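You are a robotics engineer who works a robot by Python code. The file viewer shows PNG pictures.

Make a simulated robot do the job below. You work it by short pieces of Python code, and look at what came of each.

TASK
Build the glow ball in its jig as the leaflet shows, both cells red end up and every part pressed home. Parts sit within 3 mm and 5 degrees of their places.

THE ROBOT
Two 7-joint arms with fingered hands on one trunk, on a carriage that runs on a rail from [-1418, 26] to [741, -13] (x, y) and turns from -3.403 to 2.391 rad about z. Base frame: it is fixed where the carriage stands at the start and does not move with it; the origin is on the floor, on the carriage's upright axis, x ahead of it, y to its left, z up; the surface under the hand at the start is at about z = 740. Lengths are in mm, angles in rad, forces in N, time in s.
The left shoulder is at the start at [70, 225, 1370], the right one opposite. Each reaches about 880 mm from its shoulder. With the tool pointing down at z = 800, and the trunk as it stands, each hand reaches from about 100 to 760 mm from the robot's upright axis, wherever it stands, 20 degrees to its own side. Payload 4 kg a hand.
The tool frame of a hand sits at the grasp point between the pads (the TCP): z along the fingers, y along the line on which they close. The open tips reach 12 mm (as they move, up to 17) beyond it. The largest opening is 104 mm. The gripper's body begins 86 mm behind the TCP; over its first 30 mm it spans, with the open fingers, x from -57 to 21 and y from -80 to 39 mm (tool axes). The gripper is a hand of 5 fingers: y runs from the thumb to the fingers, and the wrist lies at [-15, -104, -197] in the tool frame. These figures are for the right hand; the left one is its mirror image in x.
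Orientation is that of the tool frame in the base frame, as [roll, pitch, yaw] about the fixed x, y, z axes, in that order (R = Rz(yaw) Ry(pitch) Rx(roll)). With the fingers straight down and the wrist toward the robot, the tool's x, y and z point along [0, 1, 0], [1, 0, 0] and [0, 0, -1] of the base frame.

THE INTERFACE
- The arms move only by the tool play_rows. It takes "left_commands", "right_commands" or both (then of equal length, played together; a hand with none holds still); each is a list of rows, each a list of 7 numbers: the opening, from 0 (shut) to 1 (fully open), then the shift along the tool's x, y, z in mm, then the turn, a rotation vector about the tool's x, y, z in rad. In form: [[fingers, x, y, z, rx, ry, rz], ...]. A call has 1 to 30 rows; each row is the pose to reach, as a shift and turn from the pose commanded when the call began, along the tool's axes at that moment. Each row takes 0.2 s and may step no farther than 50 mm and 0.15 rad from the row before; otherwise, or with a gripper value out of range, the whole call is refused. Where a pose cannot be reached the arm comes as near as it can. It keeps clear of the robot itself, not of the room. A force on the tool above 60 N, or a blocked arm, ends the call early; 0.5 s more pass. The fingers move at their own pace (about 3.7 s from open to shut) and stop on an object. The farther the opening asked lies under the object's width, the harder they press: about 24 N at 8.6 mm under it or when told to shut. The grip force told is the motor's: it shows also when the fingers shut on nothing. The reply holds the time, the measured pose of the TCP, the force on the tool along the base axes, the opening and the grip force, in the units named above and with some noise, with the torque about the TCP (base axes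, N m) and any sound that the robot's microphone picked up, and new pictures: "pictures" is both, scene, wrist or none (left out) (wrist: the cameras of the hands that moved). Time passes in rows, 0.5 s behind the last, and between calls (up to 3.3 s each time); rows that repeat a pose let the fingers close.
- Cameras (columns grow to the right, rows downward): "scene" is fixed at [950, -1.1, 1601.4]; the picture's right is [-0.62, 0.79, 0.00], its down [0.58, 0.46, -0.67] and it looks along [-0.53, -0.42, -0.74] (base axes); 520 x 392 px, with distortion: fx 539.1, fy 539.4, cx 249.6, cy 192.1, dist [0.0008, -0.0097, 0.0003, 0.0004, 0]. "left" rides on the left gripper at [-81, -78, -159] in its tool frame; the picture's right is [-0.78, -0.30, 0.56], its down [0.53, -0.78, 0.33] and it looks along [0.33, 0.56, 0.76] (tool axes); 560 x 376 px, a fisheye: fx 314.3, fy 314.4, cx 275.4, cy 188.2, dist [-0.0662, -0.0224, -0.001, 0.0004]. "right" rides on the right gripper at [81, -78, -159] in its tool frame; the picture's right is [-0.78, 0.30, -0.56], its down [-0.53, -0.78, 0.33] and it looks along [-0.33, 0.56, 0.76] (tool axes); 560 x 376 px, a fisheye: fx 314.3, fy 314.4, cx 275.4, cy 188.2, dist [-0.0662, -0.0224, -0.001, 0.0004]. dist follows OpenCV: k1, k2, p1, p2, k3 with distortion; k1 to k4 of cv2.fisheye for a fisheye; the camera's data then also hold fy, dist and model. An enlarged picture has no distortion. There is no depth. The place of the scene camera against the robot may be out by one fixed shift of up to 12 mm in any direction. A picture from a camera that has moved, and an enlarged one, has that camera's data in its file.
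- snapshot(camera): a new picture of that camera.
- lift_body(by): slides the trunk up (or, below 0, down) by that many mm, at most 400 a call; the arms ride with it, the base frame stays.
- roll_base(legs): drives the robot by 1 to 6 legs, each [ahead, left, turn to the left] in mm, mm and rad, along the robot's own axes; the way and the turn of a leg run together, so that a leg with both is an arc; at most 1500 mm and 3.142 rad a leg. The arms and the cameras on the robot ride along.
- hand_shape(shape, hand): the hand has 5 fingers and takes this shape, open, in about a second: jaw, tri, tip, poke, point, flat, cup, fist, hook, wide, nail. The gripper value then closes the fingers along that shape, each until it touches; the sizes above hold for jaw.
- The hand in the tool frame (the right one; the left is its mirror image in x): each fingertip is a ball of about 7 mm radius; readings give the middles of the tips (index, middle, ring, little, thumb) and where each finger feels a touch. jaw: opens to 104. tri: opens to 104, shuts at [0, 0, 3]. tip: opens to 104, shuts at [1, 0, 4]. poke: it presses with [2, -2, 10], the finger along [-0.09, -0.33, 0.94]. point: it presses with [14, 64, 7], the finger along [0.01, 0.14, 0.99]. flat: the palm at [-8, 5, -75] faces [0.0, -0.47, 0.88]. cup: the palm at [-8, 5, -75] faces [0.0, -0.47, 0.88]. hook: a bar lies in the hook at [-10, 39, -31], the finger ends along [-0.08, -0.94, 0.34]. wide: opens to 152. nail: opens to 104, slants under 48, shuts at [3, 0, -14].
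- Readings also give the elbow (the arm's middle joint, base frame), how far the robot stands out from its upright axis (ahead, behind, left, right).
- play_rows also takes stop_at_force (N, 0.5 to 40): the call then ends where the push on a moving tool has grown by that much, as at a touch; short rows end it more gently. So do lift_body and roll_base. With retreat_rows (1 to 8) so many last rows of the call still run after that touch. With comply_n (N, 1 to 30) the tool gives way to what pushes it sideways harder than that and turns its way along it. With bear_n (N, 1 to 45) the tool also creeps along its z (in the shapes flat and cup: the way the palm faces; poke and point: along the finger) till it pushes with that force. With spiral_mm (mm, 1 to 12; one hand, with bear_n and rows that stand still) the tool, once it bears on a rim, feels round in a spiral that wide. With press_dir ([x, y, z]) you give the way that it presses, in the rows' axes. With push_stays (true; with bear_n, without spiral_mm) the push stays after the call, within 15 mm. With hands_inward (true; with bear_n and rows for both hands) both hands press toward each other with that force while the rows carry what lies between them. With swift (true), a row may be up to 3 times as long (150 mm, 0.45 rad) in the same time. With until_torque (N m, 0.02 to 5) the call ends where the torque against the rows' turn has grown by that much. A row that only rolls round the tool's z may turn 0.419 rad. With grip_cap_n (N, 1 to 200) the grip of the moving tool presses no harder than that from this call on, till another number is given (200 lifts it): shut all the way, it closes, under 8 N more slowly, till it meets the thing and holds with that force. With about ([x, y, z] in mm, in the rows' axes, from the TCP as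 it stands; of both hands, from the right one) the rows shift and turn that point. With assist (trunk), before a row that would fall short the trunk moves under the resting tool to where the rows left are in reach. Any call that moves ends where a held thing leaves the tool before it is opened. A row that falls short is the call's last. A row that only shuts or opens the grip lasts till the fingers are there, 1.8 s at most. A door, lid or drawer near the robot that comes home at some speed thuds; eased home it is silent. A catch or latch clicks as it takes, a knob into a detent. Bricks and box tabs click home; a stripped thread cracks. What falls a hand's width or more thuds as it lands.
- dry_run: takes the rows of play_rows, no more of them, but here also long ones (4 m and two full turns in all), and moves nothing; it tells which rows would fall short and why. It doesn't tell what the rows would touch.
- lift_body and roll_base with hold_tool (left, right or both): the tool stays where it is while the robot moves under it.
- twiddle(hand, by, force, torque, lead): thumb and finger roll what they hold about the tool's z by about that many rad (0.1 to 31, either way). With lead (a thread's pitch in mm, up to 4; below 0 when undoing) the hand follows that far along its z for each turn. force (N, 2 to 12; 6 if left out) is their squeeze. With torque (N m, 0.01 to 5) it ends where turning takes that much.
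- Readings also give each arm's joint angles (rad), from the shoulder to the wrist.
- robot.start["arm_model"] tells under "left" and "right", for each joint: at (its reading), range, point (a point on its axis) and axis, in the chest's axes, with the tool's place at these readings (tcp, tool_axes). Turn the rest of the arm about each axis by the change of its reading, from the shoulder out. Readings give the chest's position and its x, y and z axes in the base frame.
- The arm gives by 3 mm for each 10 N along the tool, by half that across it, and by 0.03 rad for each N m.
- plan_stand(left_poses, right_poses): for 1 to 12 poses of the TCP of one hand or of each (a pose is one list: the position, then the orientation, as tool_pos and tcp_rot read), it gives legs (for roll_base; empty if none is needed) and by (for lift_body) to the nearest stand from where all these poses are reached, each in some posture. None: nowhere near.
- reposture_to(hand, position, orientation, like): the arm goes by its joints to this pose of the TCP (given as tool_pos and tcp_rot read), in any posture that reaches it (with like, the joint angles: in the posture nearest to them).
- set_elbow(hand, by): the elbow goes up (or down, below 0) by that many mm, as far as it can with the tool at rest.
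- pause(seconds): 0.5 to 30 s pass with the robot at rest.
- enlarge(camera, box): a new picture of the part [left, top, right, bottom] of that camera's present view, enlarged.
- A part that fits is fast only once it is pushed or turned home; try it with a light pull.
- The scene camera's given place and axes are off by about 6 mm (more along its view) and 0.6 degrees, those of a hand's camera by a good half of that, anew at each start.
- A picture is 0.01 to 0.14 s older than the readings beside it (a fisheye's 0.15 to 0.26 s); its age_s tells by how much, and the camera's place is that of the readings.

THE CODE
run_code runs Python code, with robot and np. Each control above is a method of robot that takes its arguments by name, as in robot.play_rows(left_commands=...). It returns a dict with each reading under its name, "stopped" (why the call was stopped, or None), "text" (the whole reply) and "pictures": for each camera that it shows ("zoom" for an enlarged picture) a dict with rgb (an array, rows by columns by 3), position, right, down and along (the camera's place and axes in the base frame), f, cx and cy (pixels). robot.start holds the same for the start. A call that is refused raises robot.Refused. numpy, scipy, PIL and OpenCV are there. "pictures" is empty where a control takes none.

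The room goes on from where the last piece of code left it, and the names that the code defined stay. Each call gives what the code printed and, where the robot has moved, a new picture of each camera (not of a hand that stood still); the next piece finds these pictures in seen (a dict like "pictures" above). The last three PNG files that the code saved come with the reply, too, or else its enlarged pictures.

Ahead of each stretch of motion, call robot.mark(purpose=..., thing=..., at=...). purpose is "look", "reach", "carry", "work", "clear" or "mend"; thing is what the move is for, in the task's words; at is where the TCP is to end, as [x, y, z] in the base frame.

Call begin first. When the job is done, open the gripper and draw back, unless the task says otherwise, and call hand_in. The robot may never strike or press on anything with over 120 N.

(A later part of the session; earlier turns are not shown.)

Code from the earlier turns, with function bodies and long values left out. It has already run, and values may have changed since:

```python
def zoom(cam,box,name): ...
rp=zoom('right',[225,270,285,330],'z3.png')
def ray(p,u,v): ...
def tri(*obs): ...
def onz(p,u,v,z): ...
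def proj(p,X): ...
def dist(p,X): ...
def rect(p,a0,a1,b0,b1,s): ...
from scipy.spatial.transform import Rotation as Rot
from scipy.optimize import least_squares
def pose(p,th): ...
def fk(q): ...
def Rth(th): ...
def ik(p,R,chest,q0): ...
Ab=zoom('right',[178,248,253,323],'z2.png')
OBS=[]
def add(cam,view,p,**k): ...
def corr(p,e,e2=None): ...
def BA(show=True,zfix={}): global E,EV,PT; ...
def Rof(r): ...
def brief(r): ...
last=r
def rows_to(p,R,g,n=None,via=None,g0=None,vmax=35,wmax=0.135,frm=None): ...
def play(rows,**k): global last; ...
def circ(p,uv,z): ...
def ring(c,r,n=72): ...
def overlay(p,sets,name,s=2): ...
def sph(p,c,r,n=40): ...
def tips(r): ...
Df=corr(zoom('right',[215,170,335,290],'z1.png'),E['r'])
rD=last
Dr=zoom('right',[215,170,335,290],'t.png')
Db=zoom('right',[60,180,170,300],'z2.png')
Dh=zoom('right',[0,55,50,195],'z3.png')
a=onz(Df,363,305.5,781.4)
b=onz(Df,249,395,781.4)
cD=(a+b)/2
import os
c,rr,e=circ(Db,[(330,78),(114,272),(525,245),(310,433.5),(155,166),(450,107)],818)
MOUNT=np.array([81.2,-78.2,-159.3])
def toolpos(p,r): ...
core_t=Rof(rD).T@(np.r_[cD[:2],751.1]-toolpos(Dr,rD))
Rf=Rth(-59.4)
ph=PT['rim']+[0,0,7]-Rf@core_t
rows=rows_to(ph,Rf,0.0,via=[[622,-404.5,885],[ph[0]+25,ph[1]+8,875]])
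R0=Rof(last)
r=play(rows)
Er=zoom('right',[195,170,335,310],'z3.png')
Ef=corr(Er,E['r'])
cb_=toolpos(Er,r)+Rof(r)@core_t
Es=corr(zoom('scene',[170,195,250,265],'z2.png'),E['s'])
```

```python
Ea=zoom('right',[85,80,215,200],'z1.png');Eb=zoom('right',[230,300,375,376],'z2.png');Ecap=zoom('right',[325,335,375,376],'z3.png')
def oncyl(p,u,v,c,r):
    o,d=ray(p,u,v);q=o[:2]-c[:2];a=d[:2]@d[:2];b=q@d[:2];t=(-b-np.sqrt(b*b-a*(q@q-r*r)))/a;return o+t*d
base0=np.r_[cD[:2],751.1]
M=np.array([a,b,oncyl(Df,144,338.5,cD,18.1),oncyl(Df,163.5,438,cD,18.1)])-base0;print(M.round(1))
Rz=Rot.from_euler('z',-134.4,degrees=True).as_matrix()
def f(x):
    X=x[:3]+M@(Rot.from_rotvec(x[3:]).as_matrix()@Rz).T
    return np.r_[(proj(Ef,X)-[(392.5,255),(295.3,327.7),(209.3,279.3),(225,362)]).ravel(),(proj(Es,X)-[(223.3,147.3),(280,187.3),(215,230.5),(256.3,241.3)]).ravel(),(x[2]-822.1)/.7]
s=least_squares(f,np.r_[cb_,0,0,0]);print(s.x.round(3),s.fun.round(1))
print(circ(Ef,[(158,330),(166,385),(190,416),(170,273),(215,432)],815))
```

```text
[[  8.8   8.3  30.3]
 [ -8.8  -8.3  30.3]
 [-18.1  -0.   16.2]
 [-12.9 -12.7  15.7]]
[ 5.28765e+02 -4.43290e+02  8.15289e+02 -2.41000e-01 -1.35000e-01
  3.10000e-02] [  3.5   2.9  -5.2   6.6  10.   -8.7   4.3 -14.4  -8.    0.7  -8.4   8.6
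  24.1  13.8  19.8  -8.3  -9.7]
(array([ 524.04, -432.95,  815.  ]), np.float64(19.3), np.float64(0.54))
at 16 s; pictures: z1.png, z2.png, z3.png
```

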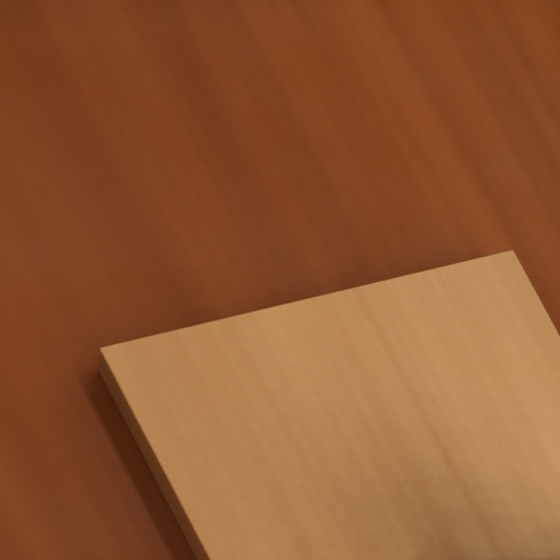

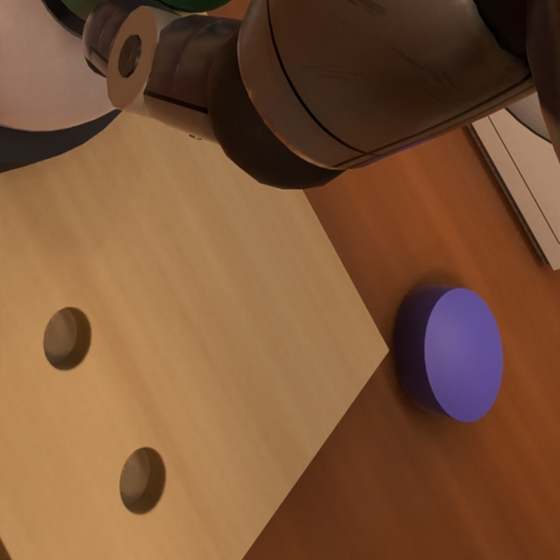

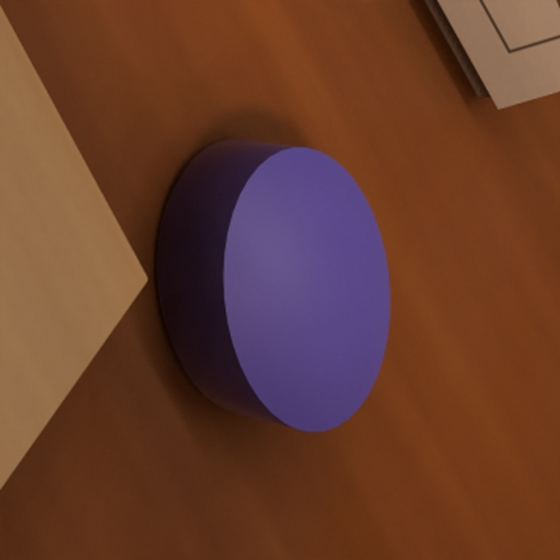

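```python
add('r','E',Ea,cb=(101,348),ca=(513,251));add('r','E',Eb,h1=(67,338.5),h2=(142.5,480.5));add('r','E',Ecap,cd=(147.5,279))
c,rr,e=circ(Ecap,[(300,147),(223.5,280),(390.5,300),(315,432),(248,380),(240,190)],757);print(c,rr,e)
add('r','E',Ecap,cap=tuple(proj(Ecap,c)))
BA()
Ef=corr(Er,E['r'],EV['E']);Es=corr(zoom('scene',[170,195,250,265],'/tmp/t.png'),E['s'])
def f(x):
    X=x[:3]+M@(Rot.from_rotvec(x[3:]).as_matrix()@Rz).T
    return np.r_[(proj(Ef,X)-[(392.5,255),(295.3,327.7),(209.3,279.3),(225,362)]).ravel(),(proj(Es,X)-[(223.3,147.3),(280,187.3),(256.3,241.3),(296.5,225.5)]).ravel(),(x[2]-822.1)/.7]
s=least_squares(f,np.r_[cb_,0,0,0]);np.set_printoptions(suppress=True);print(s.x.round(3),s.fun.round(1))
print(circ(Ef,[(158,330),(166,385),(190,416),(170,273),(215,432)],PT['rim'][2]))
```

```text
[ 339.16 -506.19  757.  ] 18.0 0.22
rms 1.26 cost 591.1
s [-8.6  5.7 10.2] [ 0.0022  0.0034 -0.0094]
r [-2.5 -1.7 -4.3] [ 0.0044 -0.002  -0.0036]
l [-2.8 -0.5  3.6] [ 0.006  -0.0026  0.0011]
c1 [ 527.7 -541.8  769.2] [0.6 0.5 2.5]
c2 [ 409.8 -342.7  769.1] [0.4 0.4 2.5]
ca [ 662.9 -496.8  751.6] [0.5 0.5 2.5]
cap [ 341.1 -512.5  755.3] [0.6 0.6 2.5]
cb [ 665.3 -376.9  751.7] [0.4 0.4 2.5]
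cc [ 364.4 -371.2  751.5] [0.4 0.5 2.5]
cd [ 361.8 -490.1  751.7] [0.5 0.6 2.5]
h1 [ 438.9 -407.5  751.3] [0.4 0.4 2.5]
h2 [ 398.7 -406.3  751.5] [0.4 0.5 2.5]
leda [ 631.2 -395.3  781.6] [0.4 0.4 2.5]
ledb [ 613.2 -411.4  781.6] [0.4 0.4 2.5]
rim [ 523.7 -434.2  815.1] [0.4 0.4 2.5]
[ 528.197 -430.375  825.268   -0.013    0.006    0.003] [ 1.2  1.   0.6  0.6  0.2  0.1 -1.1  1.2 -2.4  2.  -1.4  0.9 -0.1  0.7
 -1.2  0.4  4.5]
(array([ 525.02, -433.73,  815.11]), np.float64(19.44), np.float64(0.54))
at 16 s; pictures: t.png
```

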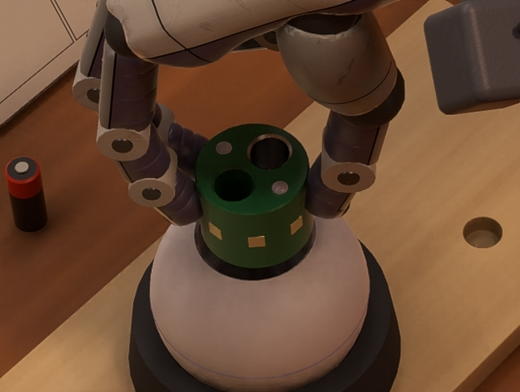

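```python
def resid(th=1.5):
    for c,v,p,n,u,w in OBS:
        e=proj(corr(p,E[c],EV[v]),PT[n])-[u,w]
        if np.abs(e).max()>th: print(c,v,n,e.round(1))
resid()
c,rr,e=circ(rp,[(293,211),(224,295),(361.5,298),(240,351),(245,236),(340,238)],757);print(c,rr,e,proj(rp,c))
OBS[:]=[o for o in OBS if not(o[1]=='0' and o[3]=='cap')];add('r','0',rp,cap=tuple(proj(rp,c)))
BA();resid()
```

```text
s s ca [-1.6 -1.2]
r 0 cd [-2.9  0.9]
r A cb [0.7 1.9]
r A rim [ 0.1 -2.5]
r B cb [2.4 0.4]
r C cb [-0.1  1.7]
r C c2 [ 1.1 -1.9]
r C h1 [ 0.  -2.6]
r E cb [-5.4  4.7]
r E ca [-4.1 -0.4]
r E h1 [4.3 0.2]
r E h2 [ 3.8 -0.3]
r E cd [ 0.3 -1.8]
[ 342.62 -517.21  757.  ] 17.93 0.4 [293.84122657 295.62056974]
rms 1.25 cost 593.3
s [-8.6  5.9 10.1] [ 0.0024  0.0034 -0.0093]
r [-2.6 -1.6 -4.3] [ 0.0044 -0.0019 -0.0035]
l [-2.8 -0.5  3.6] [ 0.0061 -0.0025  0.0011]
c1 [ 527.7 -541.9  769.1] [0.6 0.5 2.5]
c2 [ 409.8 -342.7  769.1] [0.4 0.4 2.5]
ca [ 662.9 -496.8  751.6] [0.5 0.5 2.5]
cap [ 341.  -512.6  755.3] [0.6 0.6 2.5]
cb [ 665.3 -376.9  751.7] [0.4 0.4 2.5]
cc [ 364.4 -371.2  751.5] [0.4 0.5 2.5]
cd [ 361.7 -490.1  751.7] [0.5 0.6 2.5]
h1 [ 438.8 -407.5  751.3] [0.4 0.4 2.5]
h2 [ 398.7 -406.3  751.5] [0.4 0.5 2.5]
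leda [ 631.2 -395.3  781.6] [0.4 0.4 2.5]
ledb [ 613.2 -411.5  781.6] [0.4 0.4 2.5]
rim [ 523.7 -434.2  815.1] [0.4 0.4 2.5]
s s ca [-1.6 -1.2]
r 0 cd [-2.7  0.9]
r A cb [0.7 1.9]
r A rim [ 0.1 -2.5]
r B cb [2.4 0.4]
r C cb [-0.1  1.7]
r C c2 [ 1.1 -1.9]
r C h1 [ 0.  -2.6]
r E cb [-5.4  4.7]
r E ca [-4.  -0.4]
r E h1 [4.2 0.2]
r E h2 [ 3.7 -0.2]
r E cd [ 0.2 -1.8]
at 16 s; pictures: none, as the robot has not moved
```

```python
KI=dict(s=np.zeros(4),r=np.zeros(4),l=np.zeros(4))
def corr(p,e,e2=None):
    q=dict(p);M=np.stack([p['right'],p['down'],p['along']],1)
    k=e[6:] if len(e)>6 else np.zeros(3)
    e=e[:6] if e2 is None else e[:6]+e2
    q['position']=p['position']+M@e[:3];M=M@Rot.from_rotvec(e[3:]).as_matrix()
    q['right'],q['down'],q['along']=M.T
    q['f']=p['f']*(1+k[0]);q['cx']=p['cx']+k[1]*p['f'];q['cy']=p['cy']+k[2]*p['f'];return q
def BA(show=True,zfix={},sp=.6,sr=.003,sk=.005):
    global E,PT,EV
    names=sorted({o[3] for o in OBS});views=sorted({o[1] for o in OBS if o[0]!='s'})
    x0=np.r_[np.zeros(27+6*len(views)),np.concatenate([tri(*[(o[2],o[4],o[5]) for o in OBS if o[3]==n])[0] for n in names])]
    def un(x):
        E=dict(s=x[:9],r=x[9:18],l=x[18:27]);EV={v:x[27+6*i:33+6*i] for i,v in enumerate(views)};EV['s']=np.zeros(6)
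        k=27+6*len(views);return E,EV,{n:x[k+3*i:k+3*i+3] for i,n in enumerate(names)}
    def f(x):
        E,EV,PT=un(x);res=[]
        for c,v,p,n,u,w in OBS:
            q=corr(p,E[c],EV[v]);res+=list((proj(q,PT[n])-[u,w])/1.0)
        res+=list(E['s']/[7,7,9,.008,.008,.008,sk,sk,sk])
        for c in 'rl': res+=list(E[c]/[2.5,2.5,3.5,.005,.005,.005,sk,sk,sk])
        for v in views: res+=list(EV[v]/[sp,sp,sp,sr,sr,sr])
        zb_=np.array([PT[n][2] for n in('ca','cb','cc','cd','h1','h2')]);res+=list((zb_-zb_.mean())/.15)
        res+=[(PT['leda'][2]-PT['ledb'][2])/.1,(PT['c1'][2]-PT['c2'][2])/.1]
        for n,(z,s) in zfix.items(): res.append((PT[n][2]-z)/s)
        return np.array(res)
    s=least_squares(f,x0,x_scale='jac');E,EV,PT=un(s.x)
    sd=un(np.sqrt(np.diag(np.linalg.inv(s.jac.T@s.jac))))
    print('rms',np.sqrt(np.mean(s.fun[:2*len(OBS)]**2)).round(2),'cost',round(2*s.cost,1))
    if show:
        for c in E: print(c,E[c][:3].round(1),E[c][3:].round(4))
        for c in views: print(' v',c,EV[c][:3].round(1),EV[c][3:].round(4))
        for n in names: print(n,PT[n].round(1),sd[2][n].round(1))
BA(sk=1e-5,show=False);BA(sp=.4,sr=.0012,show=False);BA();resid()
```

```text
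rms 0.61 cost 175.5
rms 1.21 cost 557.8
rms 0.59 cost 165.3
s [-3.8  2.3  8.5] [-0.0021 -0.0022 -0.0087  0.0035 -0.0003  0.0006]
r [-2.3 -1.8 -4.2] [ 0.0079 -0.0024 -0.003   0.0037 -0.0001 -0.0054]
l [-1.1 -1.   3.2] [ 0.0039 -0.0025  0.0016  0.0017  0.0012  0.0018]
 v 0 [-0.1  0.4 -0.6] [-0.0008 -0.0011  0.004 ]
 v A [-0.2 -0.6  0.8] [-0.0003 -0.0004  0.0023]
 v B [0.  0.1 0.5] [-0.0003  0.0034  0.0039]
 v C [ 0.5  0.2 -0.6] [-0.0047  0.0037  0.01  ]
 v D [-0.7 -0.2  0.3] [-0.0015  0.0016  0.0019]
 v E [ 0.4  0.  -0.5] [ 0.0104 -0.0081 -0.0232]
 v l0 [-0.1 -0.1  0.1] [ 0.0014 -0.0009  0.0006]
c1 [ 528.5 -541.9  769.4] [0.8 0.8 2.7]
c2 [ 410.9 -343.   769.4] [0.6 0.7 2.7]
ca [ 662.9 -496.7  751.5] [0.9 0.8 2.7]
cap [ 342.7 -513.2  754.8] [0.9 1.  2.7]
cb [ 665.5 -377.3  751.5] [0.8 0.6 2.7]
cc [ 365.7 -371.5  751.4] [0.7 0.8 2.7]
cd [ 363.3 -490.7  751.6] [0.9 0.9 2.7]
h1 [ 439.8 -407.6  751.4] [0.6 0.6 2.7]
h2 [ 399.8 -406.7  751.4] [0.7 0.7 2.7]
leda [ 631.3 -395.7  781.6] [0.6 0.6 2.7]
ledb [ 613.4 -411.8  781.6] [0.6 0.6 2.7]
rim [ 524.1 -434.2  815.4] [0.5 0.6 2.6]
r A rim [ 0.2 -2.3]
r E h1 [2.  0.5]
at 16 s; pictures: none, as the robot has not moved
```

```python
last=robot.pause(seconds=0.5);brief(last)
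Fa=zoom('right',[85,80,215,200],'z1.png');Fb=zoom('right',[230,300,375,376],'z2.png');Fr=zoom('right',[195,170,335,310],'z3.png')
for z in (Er,Ea,Fa): print({a:b for a,b in z.items() if a!='rgb'})
```

```text
stopped: None
clock: 16.5
right_tool_pos: [527.0, -432.3, 847.3]
right_tcp_rot: [3.139, 0.003, 0.539]
right_contact_force: [-0.4, -0.3, 0.4]
right_mean force: [-0.37, -0.12, -0.34]
right_torque: [0.01, 0.01, 0.03]
right_opening: 26.3
right_gripper_force: 17.7
right_shape: tri
right_fingertips: [[8.7, 18.8, 4.3], [-8.5, 18.5, 3.1], [-26.0, -4.0, -65.9], [-36.9, -5.7, -71.1], [0.3, -24.4, 2.8]]
right_touch: [[6.9, 14.6, 4.2], [-7.0, 15.4, 3.2], -, -, [0.2, -18.4, 3.4]]
right_joint angles: [-0.37, 0.208, 0.323, 2.231, -0.178, -1.491, 0.838]
right_elbow: [154.0, -304.8, 952.0]
robot x, y, heading: [185.2, -0.7, 0.002]
chest position: [187.7, -3.8, 1269.4]
{'position': array([ 557. , -321.9, 1005.3]), 'right': array([-0.5154, -0.649 ,  0.5596]), 'down': array([-0.857 ,  0.3932, -0.3333]), 'along': array([-0.0037, -0.6513, -0.7587]), 'f': 1150.9, 'cx': 323.3, 'cy': 69.0, 'age_s': 0.232}
{'position': array([ 557. , -321.9, 1005.3]), 'right': array([-0.5154, -0.649 ,  0.5596]), 'down': array([-0.857 ,  0.3932, -0.3333]), 'along': array([-0.0037, -0.6513, -0.7587]), 'f': 968.8, 'cx': 748.8, 'cy': 471.0, 'age_s': 0.232}
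{'position': array([ 557.1, -321.9, 1005.1]), 'right': array([-0.5138, -0.6492,  0.5609]), 'down': array([-0.858 ,  0.3918, -0.3324]), 'along': array([-0.004 , -0.652 , -0.7581]), 'f': 968.8, 'cx': 748.8, 'cy': 471.0, 'age_s': 0.243}
at 17 s; pictures: scene, z1.png, z2.png, z3.png
```

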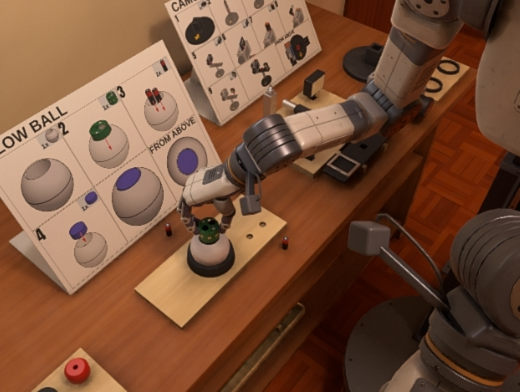

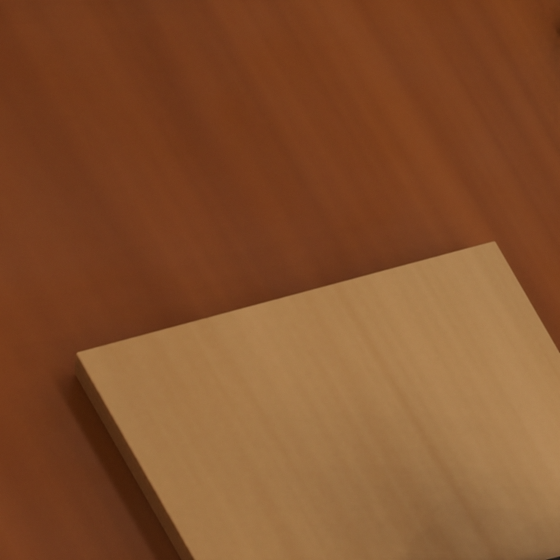

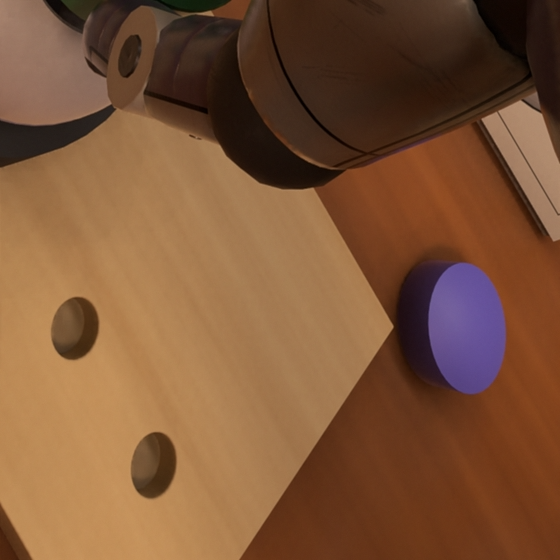

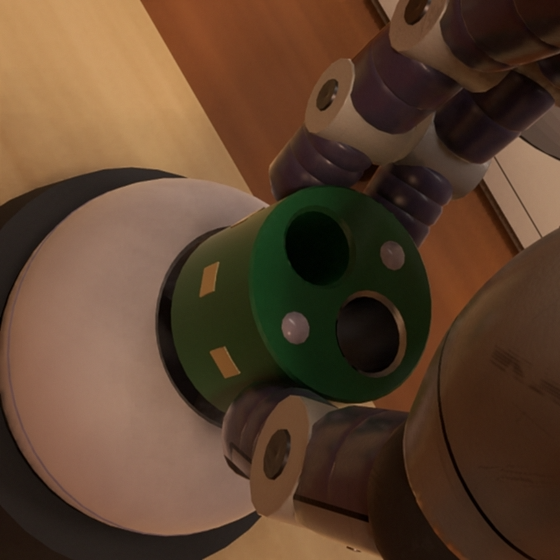

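```python
LOOSE={'A':(2,.002),'B':(2,.002),'C':(2,.02),'E':(3,.04)}
def BA(show=True,zfix={},sk=.002):
    global E,PT,EV
    names=sorted({o[3] for o in OBS});views=sorted({o[1] for o in OBS if o[0]!='s'})
    x0=np.r_[np.zeros(27+6*len(views)),np.concatenate([tri(*[(o[2],o[4],o[5]) for o in OBS if o[3]==n])[0] for n in names])]
    def un(x):
        E=dict(s=x[:9],r=x[9:18],l=x[18:27]);EV={v:x[27+6*i:33+6*i] for i,v in enumerate(views)};EV['s']=np.zeros(6)
        k=27+6*len(views);return E,EV,{n:x[k+3*i:k+3*i+3] for i,n in enumerate(names)}
    def f(x):
        E,EV,PT=un(x);res=[]
        for c,v,p,n,u,w in OBS:
            q=corr(p,E[c],EV[v]);res+=list((proj(q,PT[n])-[u,w])/1.0)
        res+=list(E['s']/[7,7,9,.008,.008,.008,sk,sk,sk])
        for c in 'rl': res+=list(E[c]/[2.5,2.5,3.5,.005,.005,.005,sk,sk,sk])
        for v in views:
            sp,sr=LOOSE.get(v,(.4,.0015));res+=list(EV[v]/[sp,sp,sp,sr,sr,sr])
        zb_=np.array([PT[n][2] for n in('ca','cb','cc','cd','h1','h2')]);res+=list((zb_-zb_.mean())/.15)
        res+=[(PT['leda'][2]-PT['ledb'][2])/.1,(PT['c1'][2]-PT['c2'][2])/.1]
        for n,(z,s) in zfix.items(): res.append((PT[n][2]-z)/s)
        return np.array(res)
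    s=least_squares(f,x0,x_scale='jac');E,EV,PT=un(s.x)
    sd=un(np.sqrt(np.diag(np.linalg.inv(s.jac.T@s.jac))))
    print('rms',np.sqrt(np.mean(s.fun[:2*len(OBS)]**2)).round(2),'cost',round(2*s.cost,1))
    if show:
        for c in E: print(c,E[c][:3].round(1),E[c][3:].round(4))
        for c in views: print(' v',c,EV[c][:3].round(1),EV[c][3:].round(4))
        for n in names: print(n,PT[n].round(1),sd[2][n].round(1))
add('r','F',Fa,cb=(77,352.5),ca=(494,241.5));add('r','F',Fb,h1=(75,328),h2=(153.5,464.5),cd=(393.5,326))
BA();resid()
Ff=corr(Fr,E['r'],EV['F']);Fs=corr(zoom('scene',[170,195,250,265],'z2.png'),E['s'])
def f(x):
    X=x[:3]+M@(Rot.from_rotvec(x[3:]).as_matrix()@Rz).T
    return np.r_[(proj(Ff,X)-[(392.5,255),(295.3,327.7),(209.3,279.3),(225,362)]).ravel(),(x[2]-822.6)/.3]
s=least_squares(f,np.r_[cb_,0,0,0]);print(s.x.round(3),s.fun.round(1))
cbm=s.x[:3];ax=Rot.from_rotvec(s.x[3:]).apply([0,0,1])
overlay(Ff,[ring(cbm+29.3*ax,17.9),ring(cbm,17.9),ring(PT['rim'],19.5)],'z1.png')
overlay(Fs,[ring(cbm+29.3*ax,17.9),ring(cbm,17.9),ring(PT['rim'],19.5),cbm+M@(Rot.from_rotvec(s.x[3:]).as_matrix()@Rz).T],'z2.png')
```

```text
rms 0.43 cost 43.3
s [-0.2  1.9 10.7] [-0.0023 -0.0058 -0.0103  0.0007  0.0003  0.    ]
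r [-1.8 -2.  -2.8] [ 0.003  -0.0036 -0.0017  0.0006 -0.0001 -0.0007]
l [-1.8 -1.1  3.4] [ 0.0038 -0.0039 -0.0002  0.0004  0.0004  0.0003]
 v 0 [-0.  -0.  -0.1] [ 0.0003 -0.0006  0.    ]
 v A [-0.2 -1.8  2.4] [-0.0011 -0.001  -0.0014]
 v B [ 0.6 -0.5  1.3] [0.0003 0.0013 0.0012]
 v C [ 1.1  0.5 -0.8] [-0.0017  0.0027  0.0071]
 v D [-0.1 -0.  -0.1] [ 0.0006  0.0001 -0.001 ]
 v E [ 1.4  1.9 -1.5] [ 0.0189 -0.0139 -0.0268]
 v F [-0.   0.   0.1] [-0.0002 -0.      0.0009]
 v l0 [-0. -0.  0.] [ 0.0003 -0.0004 -0.    ]
c1 [ 529.8 -541.7  769.6] [0.6 0.6 2.5]
c2 [ 411.6 -343.   769.6] [0.5 0.5 2.5]
ca [ 663.9 -496.2  751.5] [0.6 0.6 2.6]
cap [ 343.7 -514.   754.3] [0.7 0.7 2.6]
cb [ 666.  -376.6  751.6] [0.6 0.5 2.6]
cc [ 366.3 -371.6  751.5] [0.5 0.6 2.6]
cd [ 364.4 -491.1  751.6] [0.6 0.7 2.6]
h1 [ 440.5 -407.5  751.6] [0.4 0.5 2.6]
h2 [ 400.5 -406.8  751.6] [0.5 0.5 2.6]
leda [ 631.9 -395.1  781.8] [0.5 0.5 2.5]
ledb [ 614.1 -411.2  781.8] [0.5 0.5 2.5]
rim [ 525.  -433.8  815.7] [0.4 0.4 2.5]
r A rim [ 0.3 -1.8]
[ 526.477 -431.816  822.555   -0.018    0.004   -0.01 ] [ 0.3 -0.3  0.1 -0.1  0.3 -0.  -0.6  0.4 -0.1]
at 17 s; pictures: z1.png, z2.png
```

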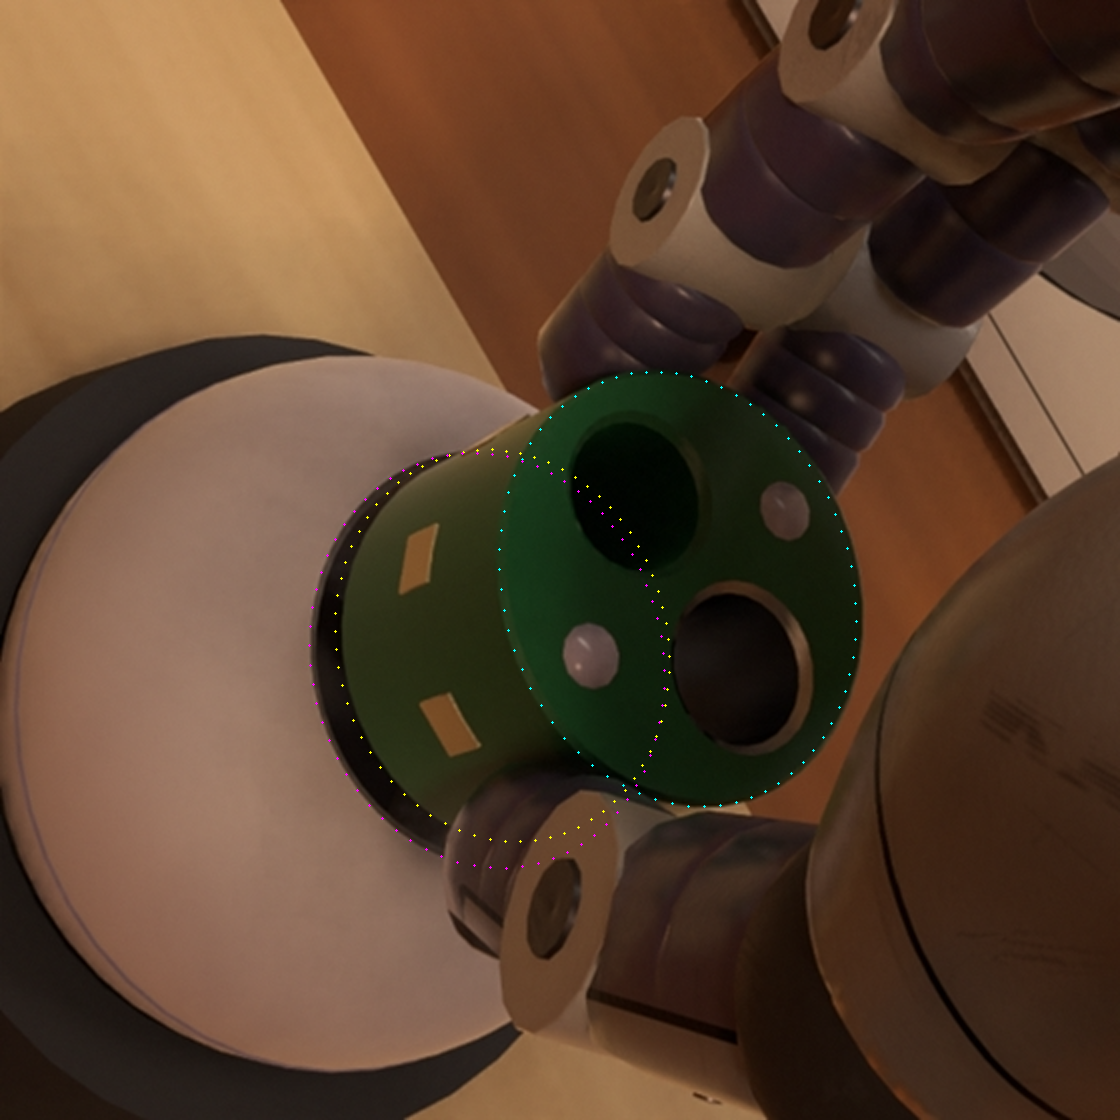

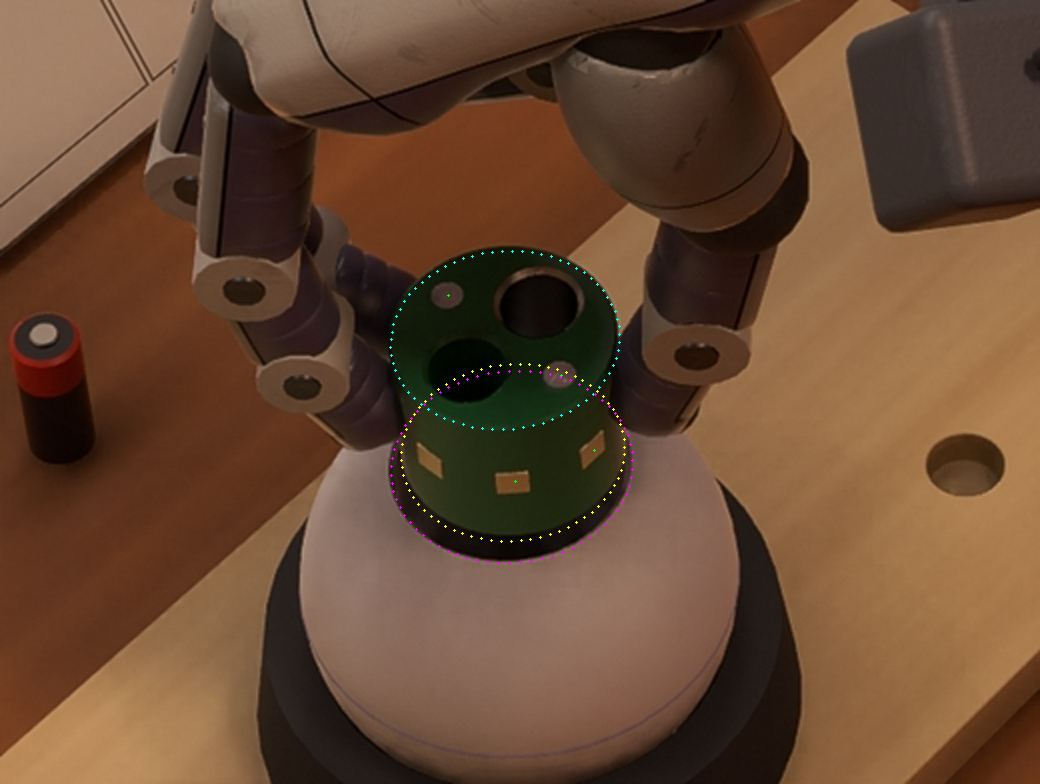

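```python
def rel(g,d,rv=(0,0,0)):
    R0=Rof(last);return [g,*(R0.T@np.array(d,float)),*(R0.T@np.array(rv,float))]
rv=np.array([.015,-.003,.0]);d=PT['rim']-cbm;d[2]=0
d=d+np.cross(rv,[0,0,24.3]);print(d)
rows=[rel(0,d*.7+[0,0,-2],rv*.7)]+[rel(0,d+[0,0,-z],rv) for z in (4,6,8,10,12,14,16,18)]
r=play(rows,stop_at_force=7)
a_=zoom('scene',[170,195,250,265],'z2.png')
```

```text
[-1.55632361 -2.38815974  0.        ]
stopped: None
clock: 18.8
right_tool_pos: [524.1, -435.2, 828.5]
right_tcp_rot: [-3.136, -0.004, 0.533]
right_contact_force: [-0.2, 0.5, 0.4]
right_torque: [-0.01, -0.01, 0.05]
right_opening: 26.6
right_gripper_force: 17.9
right_shape: tri
right_fingertips: [[8.7, 18.8, 4.3], [-8.5, 18.5, 3.1], [-26.0, -4.0, -65.9], [-36.9, -5.7, -71.1], [-0.7, -23.7, 3.4]]
right_touch: [[7.3, 14.8, 4.2], [-6.4, 15.0, 3.1], -, -, [0.2, -19.0, 2.9]]
right_joint angles: [-0.396, 0.227, 0.311, 2.183, -0.164, -1.435, 0.885]
right_elbow: [146.1, -312.7, 957.7]
right joints allow a turn about the tool's z of: [1.396, -4.538]
robot x, y, heading: [185.2, -0.7, 0.002]
chest position: [187.7, -3.9, 1270.0]
at 19 s; pictures: scene, right, z2.png
```

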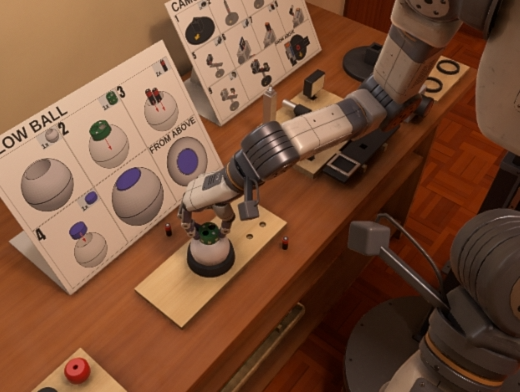

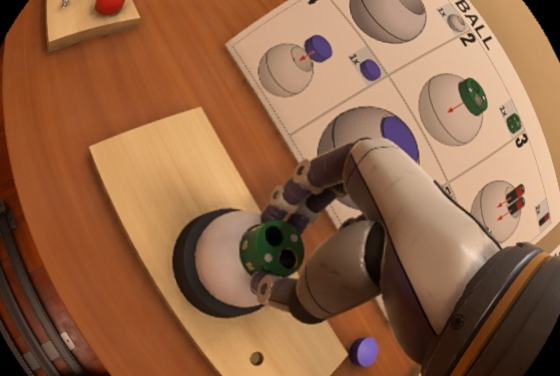

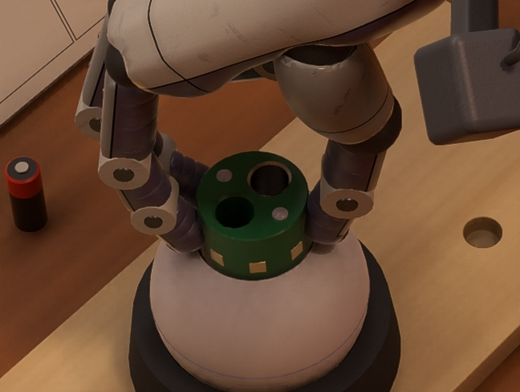

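```python
robot.mark(purpose='clear',thing='green core',at=[524,-435,860])
rows=[rel(.42,[0,0,0])]+[rel(.42,[0,0,z]) for z in (4,14,25,31)]
r=play(rows)
a_=zoom('scene',[170,195,250,265],'z2.png');a_=zoom('right',[175,190,315,330],'z3.png')
```

```text
stopped: None
clock: 21.0
right_tool_pos: [524.7, -436.2, 858.6]
right_tcp_rot: [-3.136, -0.003, 0.534]
right_contact_force: [-0.5, -0.4, -0.6]
right_torque: [-0.02, -0.01, 0.01]
right_opening: 43.2
right_gripper_force: 0.1
right_shape: tri
right_fingertips: [[8.7, 29.1, 3.9], [-9.4, 29.5, 4.3], [-25.1, -7.0, -55.1], [-35.4, -8.8, -61.7], [0.0, -30.7, 2.6]]
right_joint angles: [-0.372, 0.246, 0.333, 2.258, -0.136, -1.534, 0.853]
right_elbow: [157.7, -317.3, 958.9]
right joints allow a turn about the tool's z of: [1.222, -4.538]
robot x, y, heading: [185.2, -0.7, 0.002]
chest position: [187.6, -3.7, 1270.0]
at 21 s; pictures: scene, right, z2.png, z3.png
```

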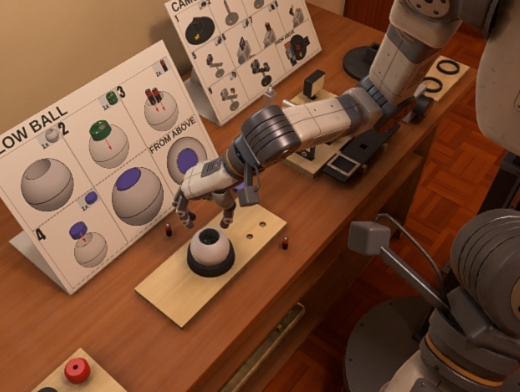

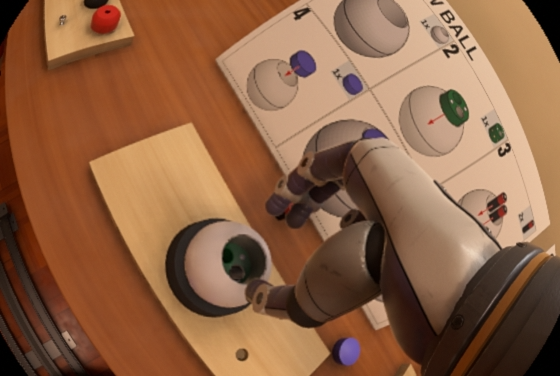

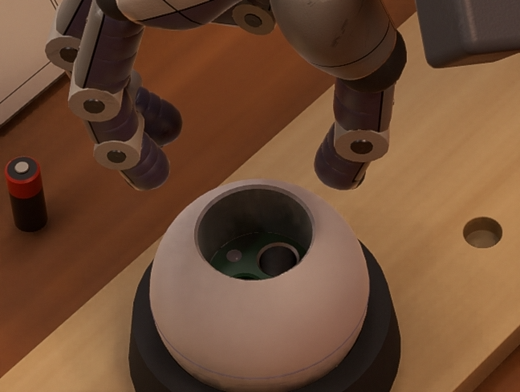

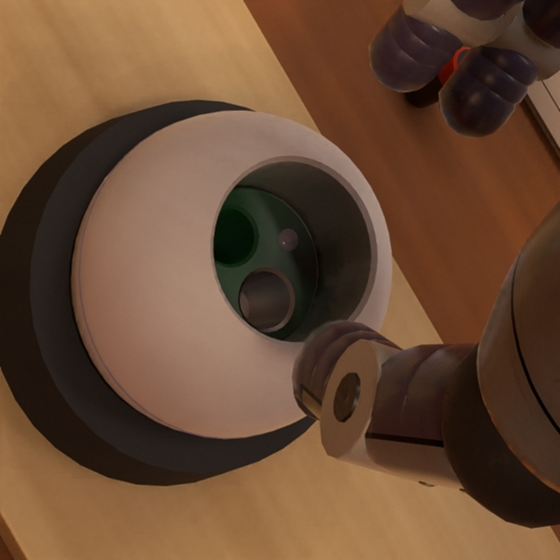

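```python
RIM=PT['rim'].copy()
def farcyl(p,u,v,c,r):
    o,d=ray(p,u,v);q=o[:2]-c[:2];a=d[:2]@d[:2];b=q@d[:2];t=(-b+np.sqrt(b*b-a*(q@q-r*r)))/a;return o+t*d
print('LED',farcyl(Fs,234,256,RIM,12.05)-RIM)
Dbc=corr(Db,E['r'],EV['D']);Abc=corr(Ab,E['r'],EV['A'])
print('inner rim',circ(Dbc,[(330,89),(128,272),(515,245),(310,424)],RIM[2]-1))
for z in (770,768,766,764): print(z,circ(Dbc,[(312,191.5),(151,335),(436,297),(378,409),(190,243)],z),circ(Abc,[(355,250),(318,184),(340,204),(337,305)],z))
print(farcyl(Abc,355,250,RIM,18.3)-RIM)
robot.mark(purpose='work',thing='green core',at=[525,-434,808])
last=robot.hand_shape(shape='poke',hand='right');brief(last)
Gs=corr(zoom('scene',[190,220,230,250],'z2.png'),E['s']);Gr=zoom('right',[195,210,305,320],'z3.png');a_=zoom('scene',[160,175,260,265],'z1.png')
```

```text
LED [ -0.96234233 -12.01151103 -23.53793051]
inner rim (array([ 524.96, -433.93,  814.68]), np.float64(18.59), np.float64(0.0))
770 (array([ 524.91, -435.15,  770.  ]), np.float64(17.89), np.float64(0.16)) (array([ 524.87, -432.05,  770.  ]), np.float64(17.08), np.float64(0.01))
768 (array([ 524.96, -434.87,  768.  ]), np.float64(18.1), np.float64(0.16)) (array([ 525.36, -432.75,  768.  ]), np.float64(17.16), np.float64(0.01))
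766 (array([ 525.02, -434.59,  766.  ]), np.float64(18.32), np.float64(0.16)) (array([ 525.85, -433.44,  766.  ]), np.float64(17.24), np.float64(0.01))
764 (array([ 525.07, -434.31,  764.  ]), np.float64(18.53), np.float64(0.16)) (array([ 526.34, -434.14,  764.  ]), np.float64(17.32), np.float64(0.01))
[  9.19661664 -15.82125919 -51.84265104]
stopped: None
clock: 22.6
right_tool_pos: [524.8, -434.9, 858.4]
right_tcp_rot: [-3.133, -0.003, 0.531]
right_contact_force: [-0.3, -0.3, 0.4]
right_torque: [-0.02, 0.0, 0.03]
right_opening: 0.0
right_gripper_force: 0.0
right_shape: poke
right_fingertips: [[2.2, 3.0, 4.5], [-9.3, -2.8, -41.6], [-25.2, -7.5, -49.2], [-39.6, -7.6, -55.0], [9.6, 0.9, -39.9]]
right_joint angles: [-0.372, 0.244, 0.332, 2.258, -0.138, -1.534, 0.853]
right_elbow: [157.7, -317.3, 958.9]
robot x, y, heading: [185.2, -0.7, 0.002]
chest position: [187.6, -3.8, 1270.0]
at 23 s; pictures: scene, right, z2.png, z3.png, z1.png
```

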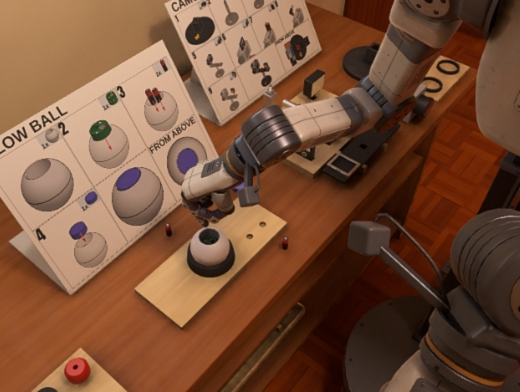

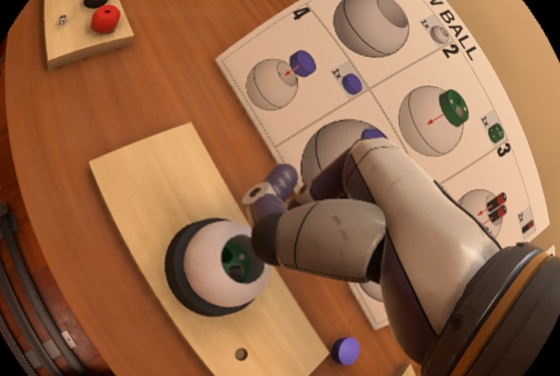

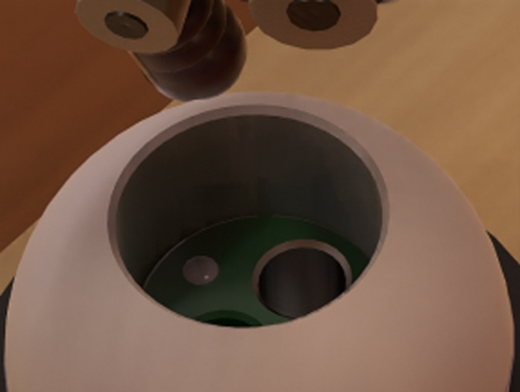

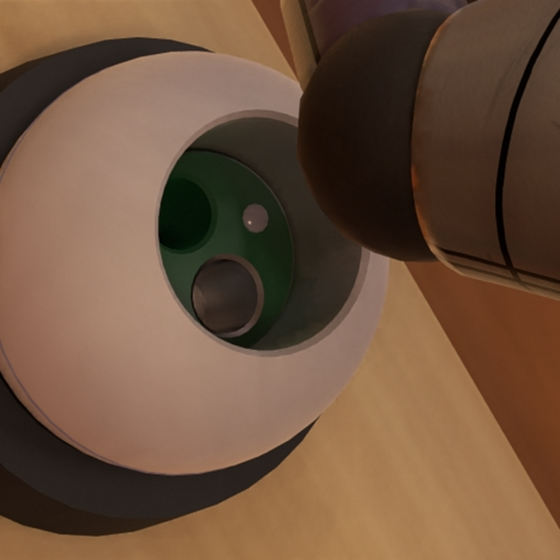

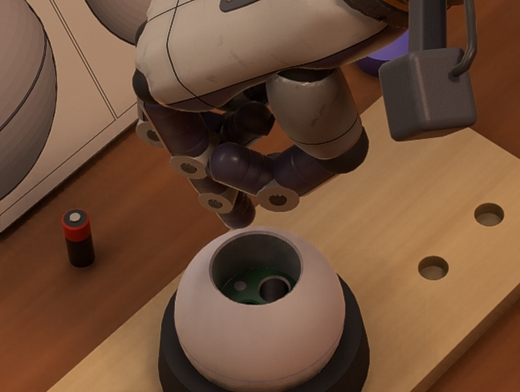

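```python
Gf=corr(Gr,E['r'])
print('LED',farcyl(Gs,200.5,270,RIM,12.05)-RIM,farcyl(Gf,256,218,RIM,12.05)-RIM)
print('rim',circ(Gf,[(255,109),(158,220),(275,356),(369,252),(185,146)],RIM[2]))
print('bore outer',circ(Gf,[(227,254),(191,292),(264,297),(229,338),(253,268)],791.2),circ(Gs,[(303,239),(252,282),(353,280),(270,249),(338,251)],791.2))
print('chamfer',circ(Df,[(335,349),(297.5,395),(382,405),(345,453),(370,370)],780.5),'inner',circ(Df,[(335,356),(373.5,405),(362,372),(355,446)],779.5))
Rp=Rth(-85);tip=np.array([2.2,3.0,4.5])
pp=np.array([525.0,-428.5,791.2+7])-Rp@tip;print(pp)
robot.mark(purpose='work',thing='green core',at=pp.tolist())
def row_abs(g,p,R=None):
    R0=Rof(last);rv=np.zeros(3) if R is None else Rot.from_matrix(R0.T@R).as_rotvec()
    return [g,*(R0.T@(np.array(p,float)-np.array(last['right_tool_pos']))),*rv]
rows=rows_to(pp+[0,0,27],Rp,0)+[row_abs(0,pp+[0,0,z],Rp) for z in (22,17,12,8,4,2,0,-1.5,-3,-4.5,-6,-7.5,-9,-10.5,-12)]
r=play(rows,stop_at_force=18)
Hs=corr(zoom('scene',[175,195,245,255],'z2.png'),E['s']);Hr=zoom('right',[215,190,335,310],'z3.png')
```

```text
LED [ -1.07865159 -12.00162534 -23.43079443] [ -2.44319995 -11.799715   -20.60469835]
rim (array([ 523.04, -435.51,  815.68]), np.float64(19.46), np.float64(0.22))
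bore outer (array([ 513.96, -435.21,  791.2 ]), np.float64(7.09), np.float64(0.11)) (array([ 515.51, -434.03,  791.2 ]), np.float64(7.19), np.float64(0.13))
chamfer (array([ 629.54, -410.31,  780.5 ]), np.float64(7.13), np.float64(0.06)) inner (array([ 629.63, -410.35,  779.5 ]), np.float64(6.42), np.float64(0.06))
[ 522.54690444 -425.70315854  802.7       ]
stopped: stopped in row 21 (right hand): the force on the tool changed by as much as was asked; the commanded pose now lies on the row's line, as far along as the tool got
clock: 27.6
right_tool_pos: [524.0, -429.7, 803.8]
right_tcp_rot: [3.129, -0.018, 0.087]
right_contact_force: [-0.1, -0.7, 1.5]
right_torque: [0.0, 0.04, -0.01]
right_opening: 0.0
right_gripper_force: 0.1
right_shape: poke
right_fingertips: [[1.8, -1.1, 3.2], [-8.7, -4.6, -46.7], [-25.0, -7.8, -55.4], [-37.5, -9.3, -61.2], [6.6, -3.0, -41.4]]
right_touch: [[2.3, 3.4, 10.2], -, -, -, -]
right_joint angles: [-0.298, 0.237, 0.155, 2.061, -0.375, -1.66, 1.365]
right_elbow: [177.2, -314.9, 948.9]
right joints allow a turn about the tool's z of: [1.047, -2.443]
robot x, y, heading: [185.2, -0.7, 0.002]
chest position: [187.2, -3.3, 1269.8]
heard: snap
stopped in row 21 (right hand): the force on the tool changed by as much as was asked; the commanded pose now lies on the row's line, as far along as the tool got
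at 28 s; pictures: scene, right, z2.png, z3.png
```

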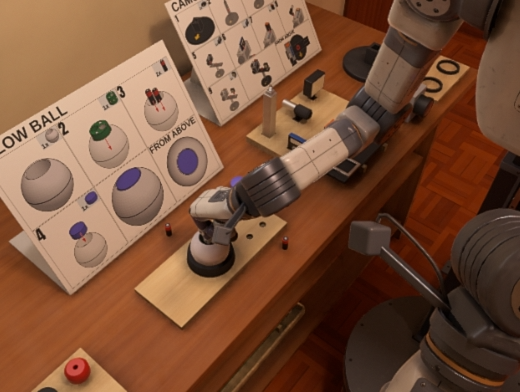

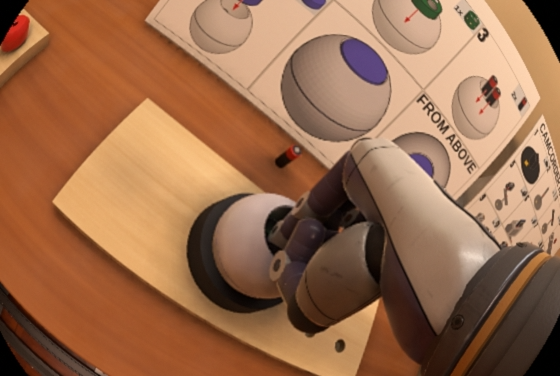

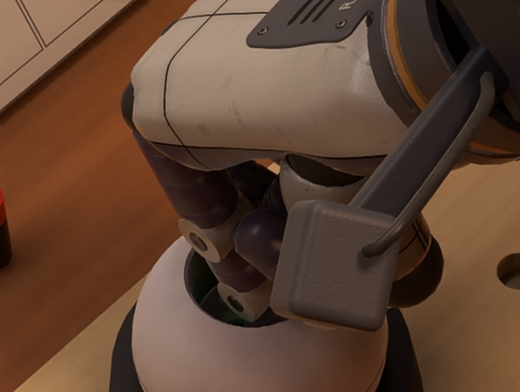

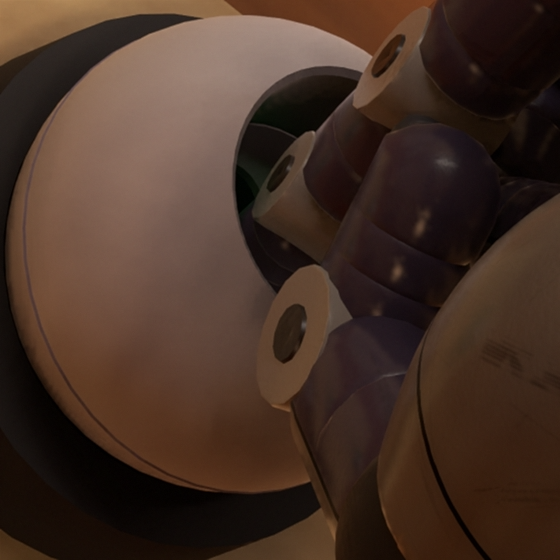

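```python
robot.mark(purpose='clear',thing='green core',at=[526,-475,852])
p0=np.array(last['right_tool_pos'])
rows=[row_abs(0,p0+[0,1,5]),row_abs(0,p0+[0,1.5,16]),row_abs(0,p0+[0,1,29]),row_abs(0,[524.5,-435,844],Rth(-81)),row_abs(0,[525,-450,851],Rth(-76)),row_abs(0,[525.5,-466,853],Rth(-72)),row_abs(0,[526,-475,852],Rth(-70))]
r=play(rows)
robot.mark(purpose='reach',thing='first cell',at=[529.8,-541.7,768])
last=robot.hand_shape(shape='tip',hand='right');brief(last)
Is=corr(zoom('scene',[190,220,230,250],'z1.png'),E['s']);Ir=zoom('right',[130,235,240,345],'z2.png');Ia=zoom('right',[215,180,315,280],'z3.png')
```

```text
stopped: None
clock: 29.6
right_tool_pos: [526.4, -475.3, 850.8]
right_tcp_rot: [-3.14, 0.003, 0.349]
right_contact_force: [-0.6, -0.6, -0.2]
right_torque: [0.01, 0.03, 0.01]
right_opening: 0.0
right_gripper_force: 0.1
right_shape: poke
right_fingertips: [[2.2, 1.3, 3.8], [-8.7, -4.6, -46.7], [-25.0, -7.8, -55.4], [-37.5, -9.3, -61.2], [6.6, -3.0, -41.4]]
right_joint angles: [-0.36, 0.398, 0.307, 2.154, -0.106, -1.593, 1.103]
right_elbow: [166.6, -364.7, 971.5]
right joints allow a turn about the tool's z of: [3.491, -4.538]
robot x, y, heading: [185.2, -0.7, 0.002]
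chest position: [186.7, -4.1, 1271.7]
stopped: None
clock: 30.5
right_tool_pos: [526.3, -475.0, 850.7]
right_tcp_rot: [-3.14, 0.003, 0.349]
right_contact_force: [0.2, 0.6, -0.4]
right_torque: [0.02, 0.01, -0.03]
right_opening: 93.1
right_gripper_force: 0.0
right_shape: tip
right_fingertips: [[-0.7, 53.4, 3.2], [-8.7, -4.6, -46.7], [-24.4, -8.0, -53.9], [-36.2, -8.5, -61.5], [1.1, -55.2, 2.9]]
right_joint angles: [-0.36, 0.396, 0.305, 2.154, -0.108, -1.593, 1.103]
right_elbow: [167.7, -362.7, 970.8]
robot x, y, heading: [185.2, -0.7, 0.002]
chest position: [186.6, -4.2, 1271.7]
at 31 s; pictures: scene, right, z1.png, z2.png, z3.png
```

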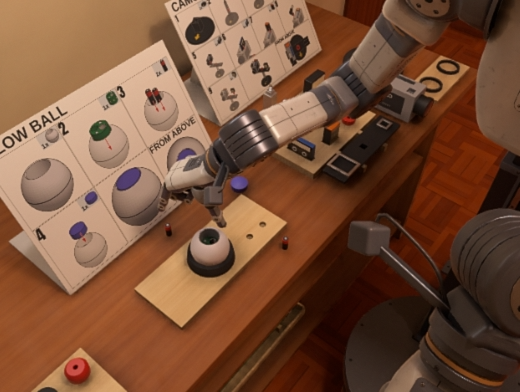

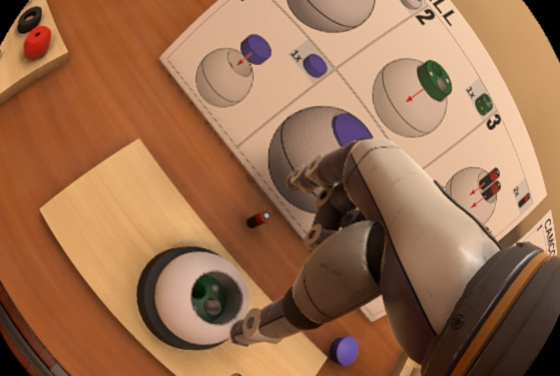

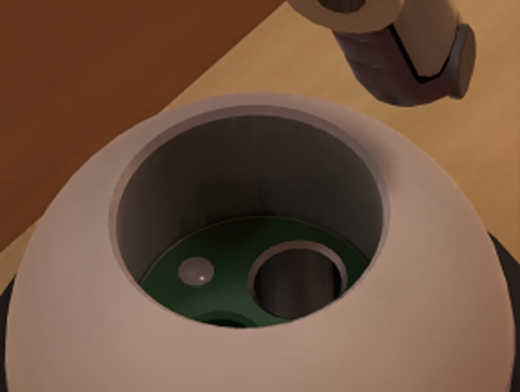

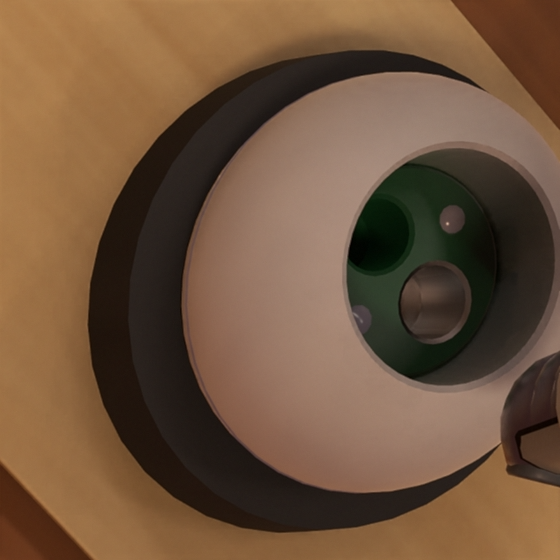

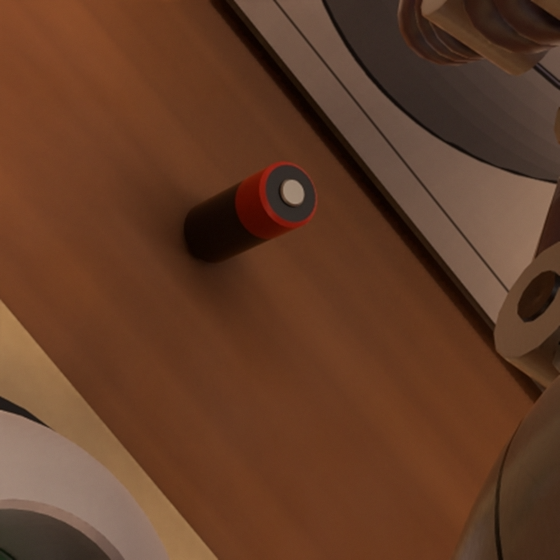

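```python
Ib=zoom('right',[183,262,253,332],'z1.png');Ic=zoom('right',[30,45,180,220],'z2.png');Id=zoom('right',[300,300,400,376],'z3.png')
```

```text
at 31 s; pictures: z1.png, z2.png, z3.png
```

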